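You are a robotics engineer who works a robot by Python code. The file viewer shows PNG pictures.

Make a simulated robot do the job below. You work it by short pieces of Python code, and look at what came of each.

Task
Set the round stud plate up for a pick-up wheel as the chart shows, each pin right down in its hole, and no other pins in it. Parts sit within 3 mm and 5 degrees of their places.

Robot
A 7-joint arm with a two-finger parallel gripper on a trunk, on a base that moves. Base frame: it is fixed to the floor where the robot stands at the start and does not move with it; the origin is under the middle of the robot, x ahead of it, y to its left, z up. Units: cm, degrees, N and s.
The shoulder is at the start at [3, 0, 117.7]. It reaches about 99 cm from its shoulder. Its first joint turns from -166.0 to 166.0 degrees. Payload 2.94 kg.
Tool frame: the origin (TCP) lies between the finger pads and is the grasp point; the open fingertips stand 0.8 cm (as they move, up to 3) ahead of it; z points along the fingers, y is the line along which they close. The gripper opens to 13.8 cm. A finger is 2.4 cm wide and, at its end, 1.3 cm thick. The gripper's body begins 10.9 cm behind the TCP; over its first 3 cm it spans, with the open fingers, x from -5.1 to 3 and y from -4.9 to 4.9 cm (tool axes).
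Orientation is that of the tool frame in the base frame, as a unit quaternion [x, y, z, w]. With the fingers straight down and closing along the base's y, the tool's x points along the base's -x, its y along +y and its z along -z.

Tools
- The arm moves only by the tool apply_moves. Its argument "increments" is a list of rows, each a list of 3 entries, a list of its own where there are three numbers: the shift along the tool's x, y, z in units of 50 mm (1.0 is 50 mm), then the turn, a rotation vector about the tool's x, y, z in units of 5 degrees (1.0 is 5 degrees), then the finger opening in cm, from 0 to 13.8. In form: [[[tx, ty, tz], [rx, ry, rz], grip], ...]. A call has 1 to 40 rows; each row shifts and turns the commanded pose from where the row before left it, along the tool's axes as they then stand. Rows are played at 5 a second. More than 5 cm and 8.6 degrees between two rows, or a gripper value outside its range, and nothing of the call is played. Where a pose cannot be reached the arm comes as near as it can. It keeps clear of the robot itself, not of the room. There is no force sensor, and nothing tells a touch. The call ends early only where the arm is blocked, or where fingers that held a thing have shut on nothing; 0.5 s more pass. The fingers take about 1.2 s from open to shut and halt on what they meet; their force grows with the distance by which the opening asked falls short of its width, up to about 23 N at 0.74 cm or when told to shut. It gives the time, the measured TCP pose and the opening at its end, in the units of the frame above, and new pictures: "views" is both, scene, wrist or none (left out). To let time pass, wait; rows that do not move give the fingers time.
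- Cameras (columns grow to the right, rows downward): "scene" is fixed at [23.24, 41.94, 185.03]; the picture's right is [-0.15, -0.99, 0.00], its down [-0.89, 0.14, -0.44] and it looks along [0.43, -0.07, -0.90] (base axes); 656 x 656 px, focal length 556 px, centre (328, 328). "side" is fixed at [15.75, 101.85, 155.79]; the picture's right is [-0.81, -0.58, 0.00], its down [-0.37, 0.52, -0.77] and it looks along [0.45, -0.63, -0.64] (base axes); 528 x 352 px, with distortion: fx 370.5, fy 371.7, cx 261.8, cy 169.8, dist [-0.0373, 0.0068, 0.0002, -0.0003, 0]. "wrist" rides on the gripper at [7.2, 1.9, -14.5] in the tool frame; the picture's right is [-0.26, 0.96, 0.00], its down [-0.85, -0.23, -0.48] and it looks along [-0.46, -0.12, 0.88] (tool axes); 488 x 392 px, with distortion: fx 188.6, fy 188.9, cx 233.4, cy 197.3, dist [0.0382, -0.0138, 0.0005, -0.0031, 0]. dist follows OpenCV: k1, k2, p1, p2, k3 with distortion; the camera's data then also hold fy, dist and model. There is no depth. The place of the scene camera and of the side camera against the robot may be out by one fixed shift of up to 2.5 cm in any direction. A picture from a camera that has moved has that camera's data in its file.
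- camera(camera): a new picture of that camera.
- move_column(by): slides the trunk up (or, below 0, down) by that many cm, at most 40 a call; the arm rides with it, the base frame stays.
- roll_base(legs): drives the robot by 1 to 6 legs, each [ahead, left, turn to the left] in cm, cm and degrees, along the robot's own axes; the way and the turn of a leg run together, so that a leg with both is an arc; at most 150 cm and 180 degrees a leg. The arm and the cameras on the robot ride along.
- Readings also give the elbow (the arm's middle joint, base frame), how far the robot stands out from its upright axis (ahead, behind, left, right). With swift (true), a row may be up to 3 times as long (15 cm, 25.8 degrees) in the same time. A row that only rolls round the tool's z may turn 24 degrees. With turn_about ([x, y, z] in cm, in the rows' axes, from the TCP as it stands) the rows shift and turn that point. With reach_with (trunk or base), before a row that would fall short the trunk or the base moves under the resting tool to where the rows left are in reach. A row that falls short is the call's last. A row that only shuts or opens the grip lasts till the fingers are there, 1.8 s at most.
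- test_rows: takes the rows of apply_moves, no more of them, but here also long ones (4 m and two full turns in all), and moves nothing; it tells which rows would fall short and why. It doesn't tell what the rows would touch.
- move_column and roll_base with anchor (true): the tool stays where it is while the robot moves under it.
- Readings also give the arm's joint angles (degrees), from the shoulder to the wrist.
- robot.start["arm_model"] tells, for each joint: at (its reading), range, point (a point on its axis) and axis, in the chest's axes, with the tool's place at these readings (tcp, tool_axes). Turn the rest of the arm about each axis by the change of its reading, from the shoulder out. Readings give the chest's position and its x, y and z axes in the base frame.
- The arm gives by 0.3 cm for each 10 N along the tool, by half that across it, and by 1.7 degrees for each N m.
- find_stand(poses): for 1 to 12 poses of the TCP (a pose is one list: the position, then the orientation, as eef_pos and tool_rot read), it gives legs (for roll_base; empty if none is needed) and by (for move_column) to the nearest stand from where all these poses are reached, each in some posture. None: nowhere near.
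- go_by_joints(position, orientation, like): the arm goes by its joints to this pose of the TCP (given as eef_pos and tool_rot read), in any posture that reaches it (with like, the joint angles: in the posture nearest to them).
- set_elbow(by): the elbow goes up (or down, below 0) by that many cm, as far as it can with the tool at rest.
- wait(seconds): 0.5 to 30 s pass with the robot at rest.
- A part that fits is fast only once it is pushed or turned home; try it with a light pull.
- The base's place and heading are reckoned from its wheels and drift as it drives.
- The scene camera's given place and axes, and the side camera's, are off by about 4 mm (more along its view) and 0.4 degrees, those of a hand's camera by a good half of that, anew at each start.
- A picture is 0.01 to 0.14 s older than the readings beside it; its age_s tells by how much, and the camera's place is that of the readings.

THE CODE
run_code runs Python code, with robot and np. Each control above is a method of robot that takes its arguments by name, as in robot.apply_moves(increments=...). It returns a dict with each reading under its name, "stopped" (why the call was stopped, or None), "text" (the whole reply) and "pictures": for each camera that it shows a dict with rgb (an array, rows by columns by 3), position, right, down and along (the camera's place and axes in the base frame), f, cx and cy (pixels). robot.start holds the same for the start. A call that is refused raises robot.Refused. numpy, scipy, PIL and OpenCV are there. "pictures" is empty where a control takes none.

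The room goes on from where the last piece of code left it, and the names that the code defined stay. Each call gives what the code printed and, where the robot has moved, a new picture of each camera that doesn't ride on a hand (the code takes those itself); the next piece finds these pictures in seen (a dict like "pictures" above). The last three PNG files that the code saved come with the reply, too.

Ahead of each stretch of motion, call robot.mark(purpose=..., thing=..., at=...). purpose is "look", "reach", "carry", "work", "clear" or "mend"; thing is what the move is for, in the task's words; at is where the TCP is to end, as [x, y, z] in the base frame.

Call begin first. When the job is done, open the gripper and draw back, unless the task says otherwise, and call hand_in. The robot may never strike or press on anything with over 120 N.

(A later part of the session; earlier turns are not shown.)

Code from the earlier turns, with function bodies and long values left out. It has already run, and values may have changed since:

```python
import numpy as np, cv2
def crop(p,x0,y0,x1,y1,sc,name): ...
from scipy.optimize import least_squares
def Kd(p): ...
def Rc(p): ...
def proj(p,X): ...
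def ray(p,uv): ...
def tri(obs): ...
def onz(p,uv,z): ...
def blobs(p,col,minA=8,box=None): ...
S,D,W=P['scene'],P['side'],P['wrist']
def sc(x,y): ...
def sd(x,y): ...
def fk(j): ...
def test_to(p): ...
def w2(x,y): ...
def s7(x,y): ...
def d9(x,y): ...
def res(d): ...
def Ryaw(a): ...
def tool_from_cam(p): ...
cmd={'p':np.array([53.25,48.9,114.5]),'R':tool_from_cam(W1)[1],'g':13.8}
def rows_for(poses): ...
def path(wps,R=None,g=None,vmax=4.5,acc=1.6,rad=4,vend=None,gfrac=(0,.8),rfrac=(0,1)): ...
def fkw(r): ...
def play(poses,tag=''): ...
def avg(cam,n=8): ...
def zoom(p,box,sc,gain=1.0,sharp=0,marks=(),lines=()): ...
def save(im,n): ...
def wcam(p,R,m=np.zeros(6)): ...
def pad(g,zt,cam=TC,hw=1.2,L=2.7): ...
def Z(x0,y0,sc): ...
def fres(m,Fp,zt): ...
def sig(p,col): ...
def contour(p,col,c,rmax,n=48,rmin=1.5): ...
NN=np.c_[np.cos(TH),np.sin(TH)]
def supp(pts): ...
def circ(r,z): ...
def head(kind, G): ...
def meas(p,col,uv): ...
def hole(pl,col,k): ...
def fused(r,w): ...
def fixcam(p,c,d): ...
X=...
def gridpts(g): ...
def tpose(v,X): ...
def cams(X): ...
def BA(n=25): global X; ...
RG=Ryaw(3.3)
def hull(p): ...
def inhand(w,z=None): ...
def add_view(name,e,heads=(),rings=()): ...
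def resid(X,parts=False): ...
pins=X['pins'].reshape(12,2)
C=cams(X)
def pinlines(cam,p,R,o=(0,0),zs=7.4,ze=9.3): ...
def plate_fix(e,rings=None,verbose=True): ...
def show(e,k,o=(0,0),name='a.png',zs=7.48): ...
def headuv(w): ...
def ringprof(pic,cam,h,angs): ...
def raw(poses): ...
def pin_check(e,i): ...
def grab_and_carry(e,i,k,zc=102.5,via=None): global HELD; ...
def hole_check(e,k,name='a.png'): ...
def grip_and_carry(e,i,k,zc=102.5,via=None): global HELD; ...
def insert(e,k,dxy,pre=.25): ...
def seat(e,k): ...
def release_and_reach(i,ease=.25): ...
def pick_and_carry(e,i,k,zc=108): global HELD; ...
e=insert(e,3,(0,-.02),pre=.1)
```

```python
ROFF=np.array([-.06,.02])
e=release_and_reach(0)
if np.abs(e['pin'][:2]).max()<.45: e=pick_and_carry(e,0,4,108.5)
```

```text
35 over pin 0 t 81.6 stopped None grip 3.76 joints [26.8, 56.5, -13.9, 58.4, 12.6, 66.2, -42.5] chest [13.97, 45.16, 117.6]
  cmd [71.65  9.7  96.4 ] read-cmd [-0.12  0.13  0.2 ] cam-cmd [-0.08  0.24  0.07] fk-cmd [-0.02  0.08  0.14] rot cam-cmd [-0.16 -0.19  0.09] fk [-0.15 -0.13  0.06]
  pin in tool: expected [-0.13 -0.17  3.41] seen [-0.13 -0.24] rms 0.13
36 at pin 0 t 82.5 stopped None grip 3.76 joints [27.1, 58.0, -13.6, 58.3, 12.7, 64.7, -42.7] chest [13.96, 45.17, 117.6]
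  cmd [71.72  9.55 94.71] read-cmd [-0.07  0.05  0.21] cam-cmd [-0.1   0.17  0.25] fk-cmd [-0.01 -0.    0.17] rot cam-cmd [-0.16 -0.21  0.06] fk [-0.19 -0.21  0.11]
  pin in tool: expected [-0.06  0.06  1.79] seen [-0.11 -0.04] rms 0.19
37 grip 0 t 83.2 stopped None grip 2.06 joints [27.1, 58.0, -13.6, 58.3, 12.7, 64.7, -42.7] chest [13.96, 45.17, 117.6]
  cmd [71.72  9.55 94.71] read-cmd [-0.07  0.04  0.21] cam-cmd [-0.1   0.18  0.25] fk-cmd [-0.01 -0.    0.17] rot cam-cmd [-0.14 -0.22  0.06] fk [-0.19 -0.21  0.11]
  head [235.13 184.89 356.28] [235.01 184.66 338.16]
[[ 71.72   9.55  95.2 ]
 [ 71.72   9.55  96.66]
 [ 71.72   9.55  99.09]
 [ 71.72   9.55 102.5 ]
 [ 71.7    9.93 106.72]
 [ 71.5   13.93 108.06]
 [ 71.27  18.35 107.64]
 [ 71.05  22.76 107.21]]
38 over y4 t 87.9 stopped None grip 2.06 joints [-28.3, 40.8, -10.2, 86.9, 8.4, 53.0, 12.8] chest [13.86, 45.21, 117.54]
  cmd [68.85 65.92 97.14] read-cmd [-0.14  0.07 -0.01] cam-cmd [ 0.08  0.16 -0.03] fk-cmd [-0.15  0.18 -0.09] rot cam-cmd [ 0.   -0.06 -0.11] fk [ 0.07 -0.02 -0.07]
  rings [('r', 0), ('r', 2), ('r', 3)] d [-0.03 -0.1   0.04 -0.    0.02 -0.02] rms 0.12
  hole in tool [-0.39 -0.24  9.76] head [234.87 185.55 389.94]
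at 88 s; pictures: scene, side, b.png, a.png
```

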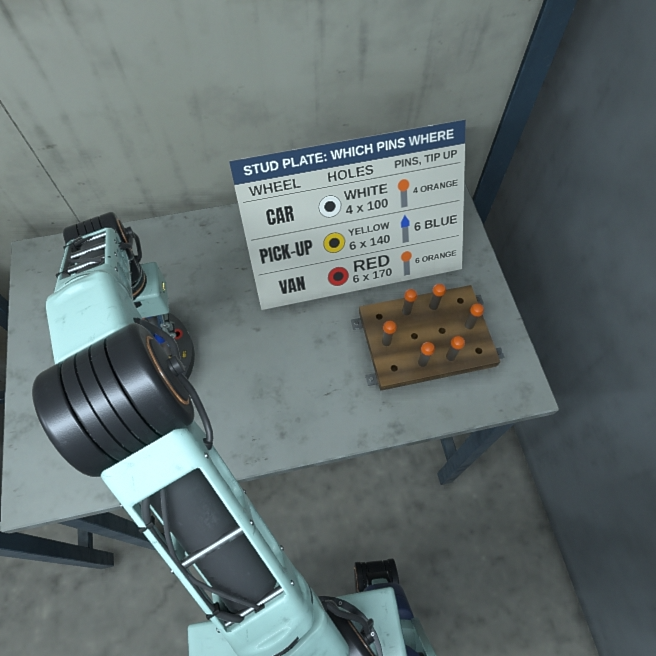

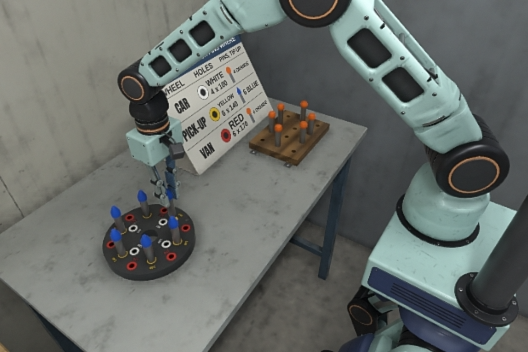

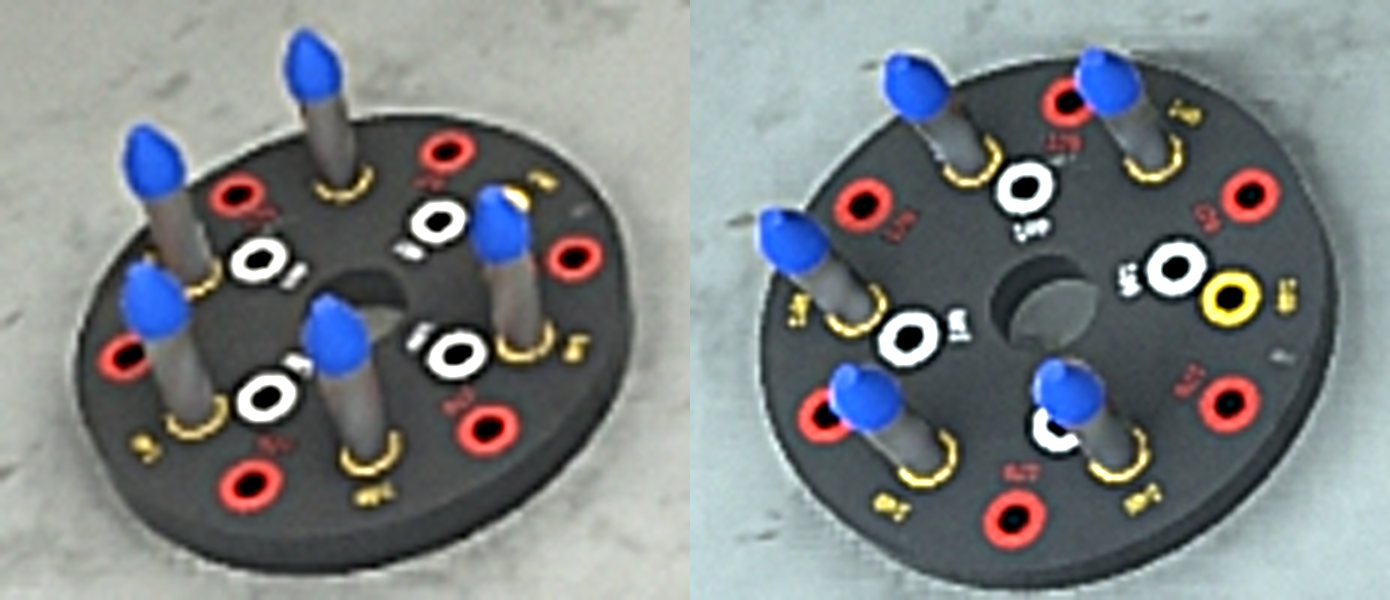

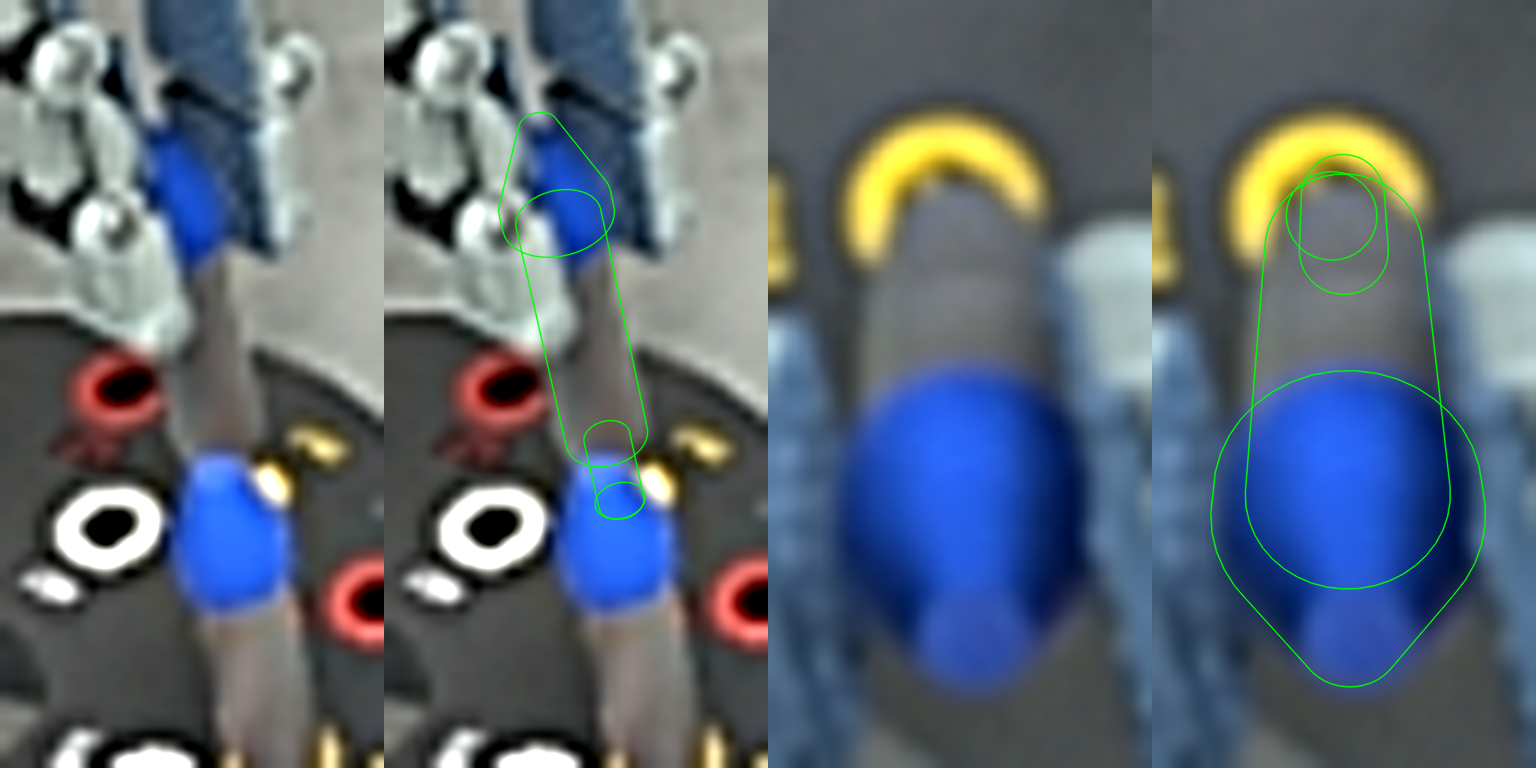

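```python
SPX=-.25
tgt=cmd['p']+cmd['R']@[-.13,-.16,.18]
robot.mark(purpose="carry",thing="blue pin",at=tgt.tolist())
e=play([(tgt,cmd['R'],0)],'mouth y4');e=hole_check(e,4,'b.png')
d=e['hole'][:2]-[SPX,-.07]
if np.abs(d).max()<.1: e=insert(e,4,d*.6,pre=.05)
```

```text
39 mouth y4 t 88.5 stopped None grip 2.06 joints [-28.1, 41.1, -10.2, 86.8, 8.4, 52.8, 12.5] chest [13.85, 45.22, 117.55]
  cmd [68.99 65.77 96.96] read-cmd [-0.11  0.19 -0.1 ] cam-cmd [-0.04  0.17  0.09] fk-cmd [-0.16  0.17 -0.14] rot cam-cmd [-0.02 -0.05  0.07] fk [ 0.01 -0.04  0.04]
  rings [('r', 0), ('r', 2), ('r', 3)] d [ 0.01 -0.1   0.02 -0.    0.01 -0.08] rms 0.13
  hole in tool [-0.25 -0.12  9.55] head [234.84 185.55 387.03]
40 half y4 t 89.8 stopped None grip 2.06 joints [-27.8, 41.7, -10.0, 86.9, 8.5, 52.1, 12.3] chest [13.85, 45.23, 117.55]
  cmd [68.99 65.74 96.25] read-cmd [-0.04  0.1  -0.09] cam-cmd [0.14 0.09 0.01] fk-cmd [-0.09  0.1  -0.08] rot cam-cmd [ 0.01  0.01 -0.06] fk [ 0.07 -0.01  0.02]
  rings [('r', 0), ('r', 2), ('r', 3)] d [-0.02 -0.08  0.11  0.01  0.01  0.  ] rms 0.13
  hole in tool [-0.18 -0.03  8.93] head [234.82 185.55 381.1 ]
41 seat y4 t 91.0 stopped None grip 2.06 joints [-27.8, 42.8, -9.8, 87.5, 8.6, 50.3, 12.2] chest [13.81, 45.22, 117.56]
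  cmd [68.95 65.75 94.64] read-cmd [0.11 0.15 0.29] cam-cmd [0.13 0.06 0.22] fk-cmd [-0.16  0.12  0.18] rot cam-cmd [ 0.04 -0.13  0.05] fk [ 0.01 -0.16  0.13]
  rings [('r', 0), ('r', 2), ('r', 3)] d [-0.08 -0.14  0.06  0.    0.01 -0.03] rms 0.14
  hole in tool [-0.23  0.01  7.55] head [234.78 185.71 386.91]
  gap -0.041225059773713824 [11.17 11.91 12.9  10.62  7.32] [0. 0. 0. 0. 0.]
at 91 s; pictures: scene, side, b.png, a.png
```

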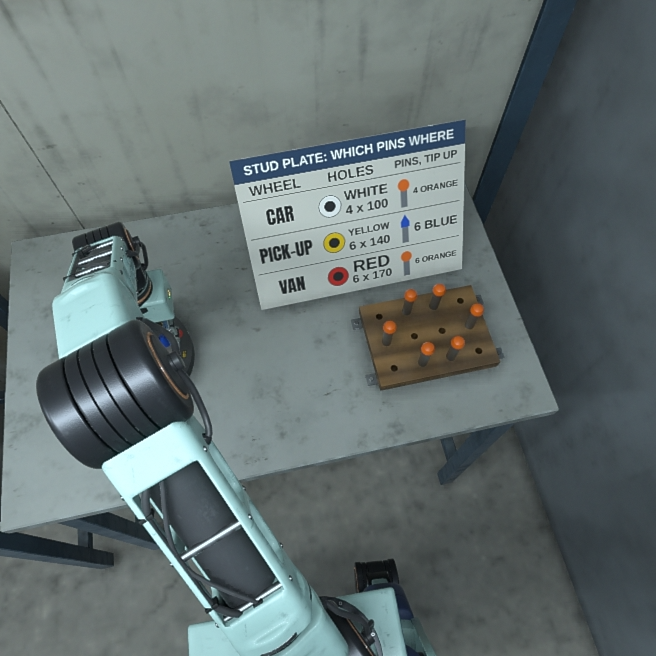

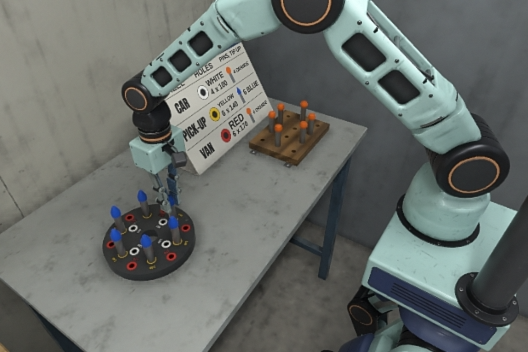

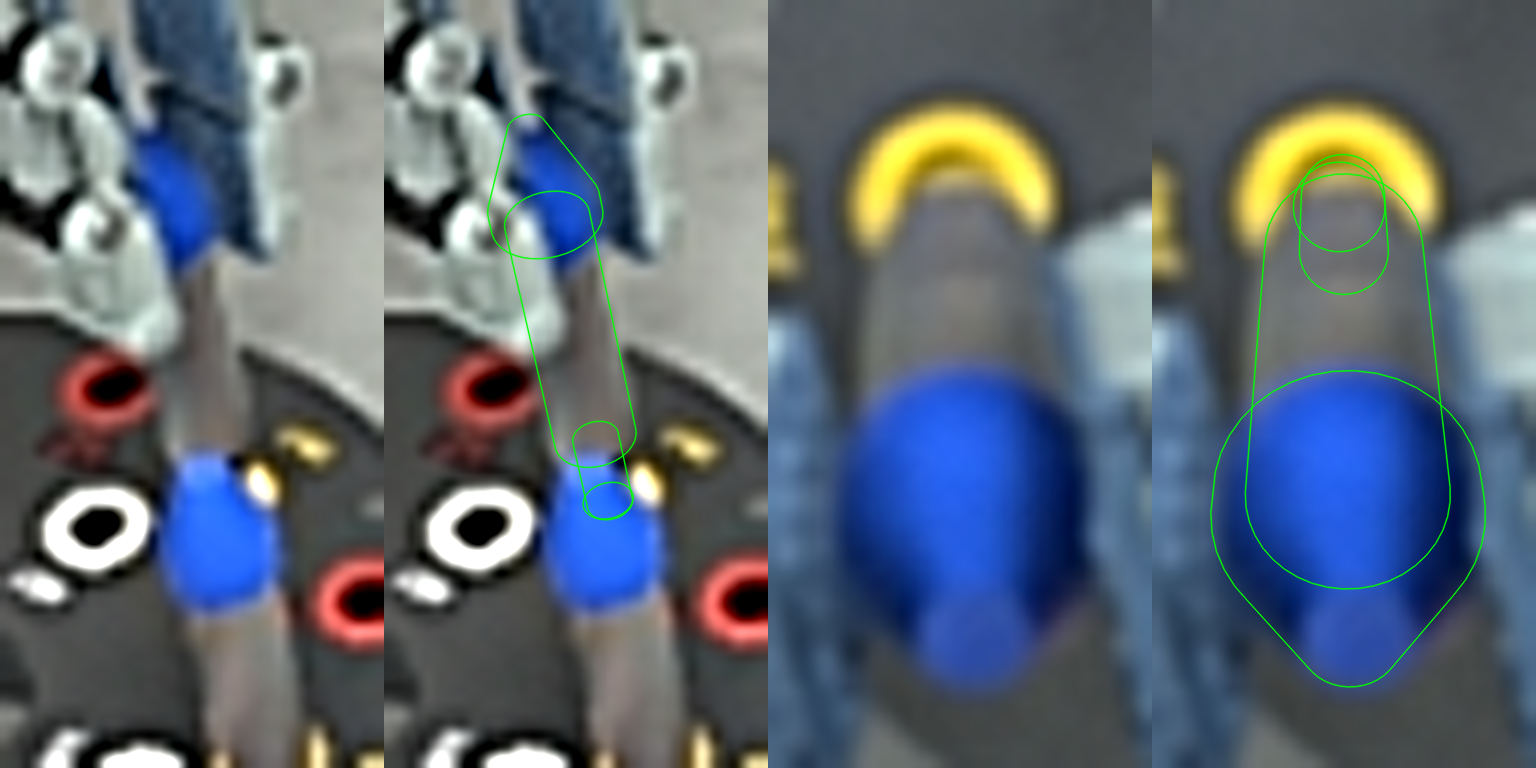

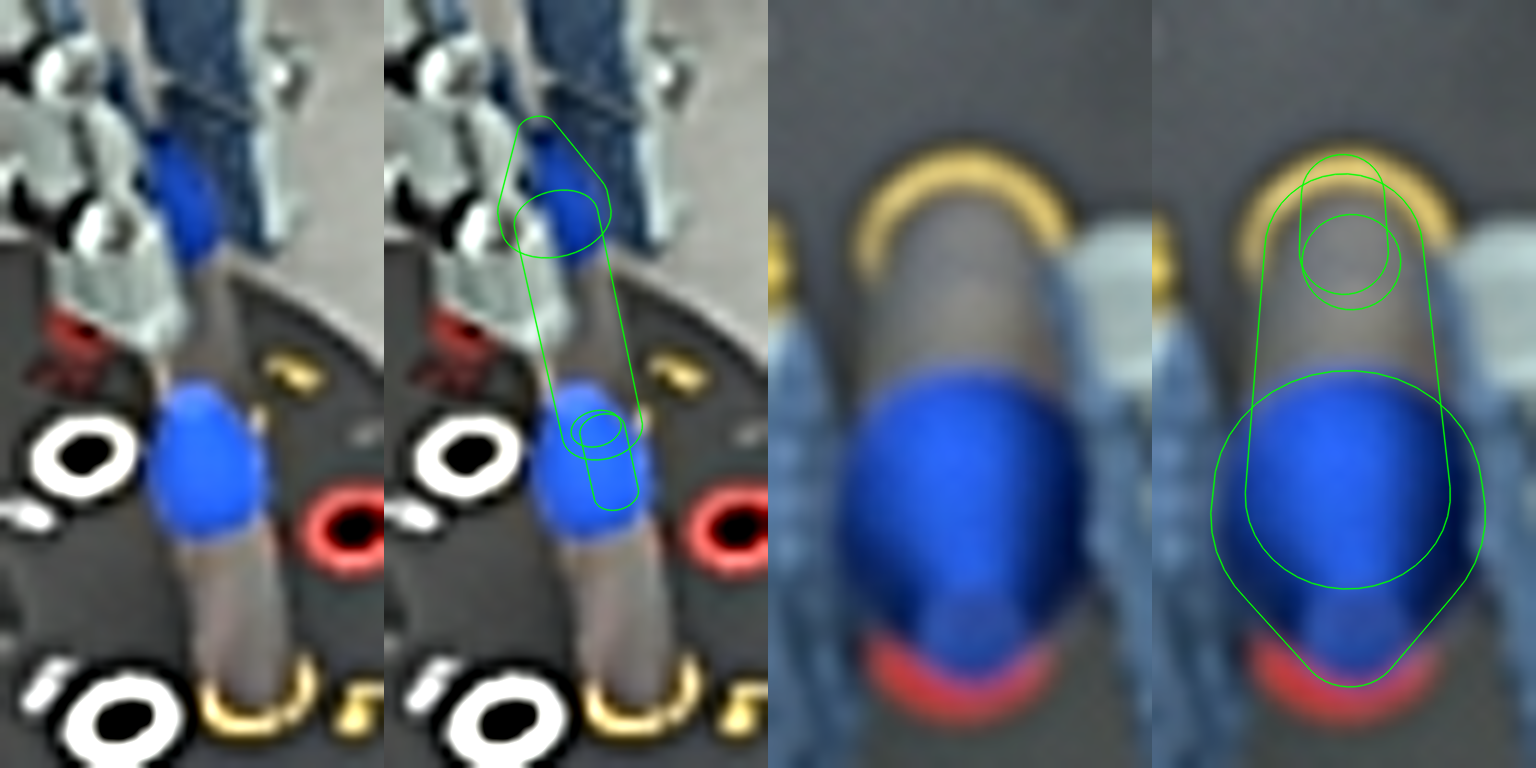

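```python
tgt=np.array([55,43,113.]);up=cmd['p']+[0,0,.25]
robot.mark(purpose="clear",thing="blue pin",at=tgt.tolist())
raw([(up,cmd['R'],3.8),(up,cmd['R'],3.8)])
ps=path([np.r_[cmd['p'][:2],107],tgt],R=RG,g=13.8,rad=[(6,8)],acc=1.0,gfrac=(.4,1))
e=play(ps,'clear');e['side']=avg('side');e['scene']=avg('scene')
H=head('b',X['G'])
for k in range(6):
    h=hole(X['pl'],'y',k);t=np.r_[h[:2],X['zh']]
    ob=[(C[v],meas(e[n],'b',proj(C[v],t+[0,0,.8])[0]),X['eb'][j]) for j,(v,n) in enumerate((('S','scene'),('D','side')))]
    r=least_squares(lambda x:np.concatenate([supp(proj(c_,H+x))+b_-m_ for c_,m_,b_ in ob]),t,loss='soft_l1',f_scale=.3)
    d=r.x-h;print('hole',k,'head from hole',d,'tilt',np.degrees(np.arctan2(np.hypot(*d[:2]),d[2])).round(1),'ring',ringprof(e['scene'],C['S'],h,np.arange(-60,61,30)+213)[0])
for i in range(6,12):
    uv=proj(C['S'],np.r_[pins[i],X['zh']+.7])[0];print('orange',i,(meas(e['scene'],'o',uv)-meas(S,'o',uv))@NN/8)
for k in(0,2,3,4):
    uv=proj(C['S'],hole(X['pl'],'r',k))[0];print('plate red',k,(meas(e['scene'],'r',uv)-meas(S,'r',uv))@NN/8)
save(np.hstack([zoom(e['side'],(90,185,205,285),6,1.4,1),zoom(e['scene'],(65,295,205,415),5,1.4,1)]),'a.png')
```

```text
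42 clear t 94.6 stopped None grip 13.76 joints [-14.2, 2.8, -18.4, 114.8, 0.7, 62.2, -7.5] chest [13.85, 45.22, 117.55]
  cmd [ 55.  43. 113.] read-cmd [-0.3   0.02  0.17] cam-cmd [-0.22  0.02  0.13] fk-cmd [-0.33  0.08  0.05] rot cam-cmd [-0.36 -0.28  0.1 ] fk [-0.29 -0.32  0.25]
hole 0 head from hole [-0.08  0.01  5.59] tilt 0.8 ring [13.36 14.85 16.68 20.98 21.83]
hole 1 head from hole [-0.02  0.01  5.54] tilt 0.2 ring [20.35 18.34 13.16 12.32 16.24]
hole 2 head from hole [-0.03 -0.01  5.6 ] tilt 0.3 ring [27.61 24.56 21.51 15.17 15.86]
hole 3 head from hole [-0.02  0.    5.58] tilt 0.2 ring [18.39 17.23 15.79 16.3   8.7 ]
hole 4 head from hole [ 0.02 -0.    5.53] tilt 0.2 ring [13.85 13.88 15.58 16.5  16.71]
hole 5 head from hole [-0.06  0.02  5.6 ] tilt 0.6 ring [17.09 18.55 14.24 22.17 16.72]
orange 6 [ 0.06 -0.03]
orange 7 [0.05 0.04]
orange 8 [-0.02  0.04]
orange 9 [0.13 0.02]
orange 10 [ 0.02 -0.  ]
orange 11 [0.01 0.05]
plate red 0 [-0.03  0.03]
plate red 2 [-0.    0.01]
plate red 3 [-0.    0.01]
plate red 4 [-0.13  0.08]
at 95 s; pictures: scene, side, a.png
```

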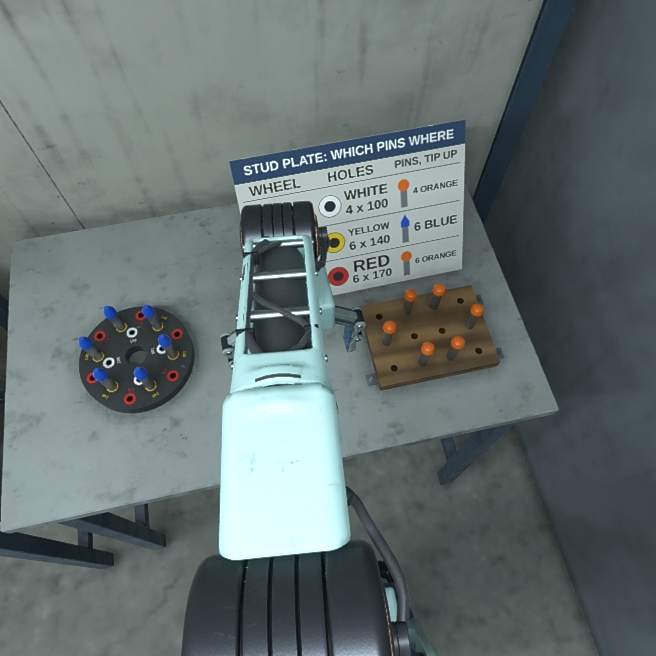

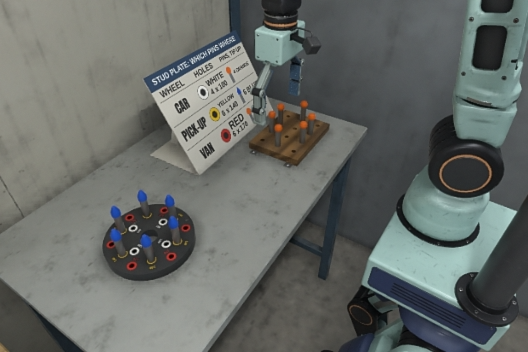

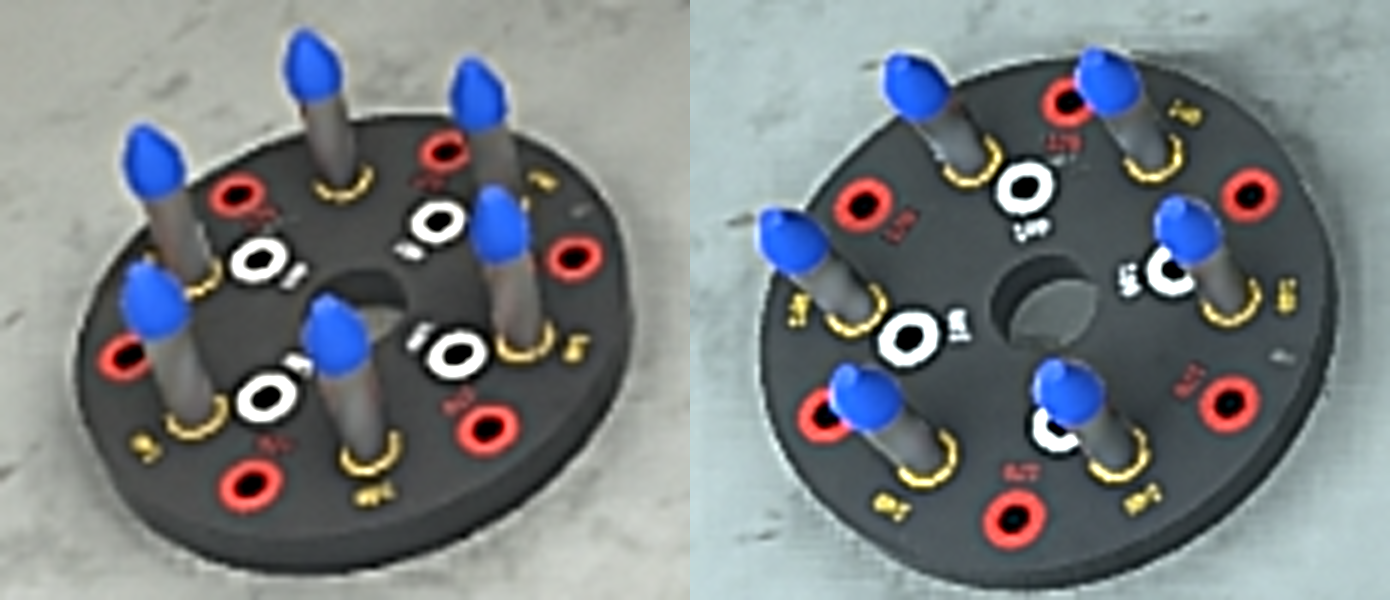

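Request:
hand_in()

```text
Handed in.
```

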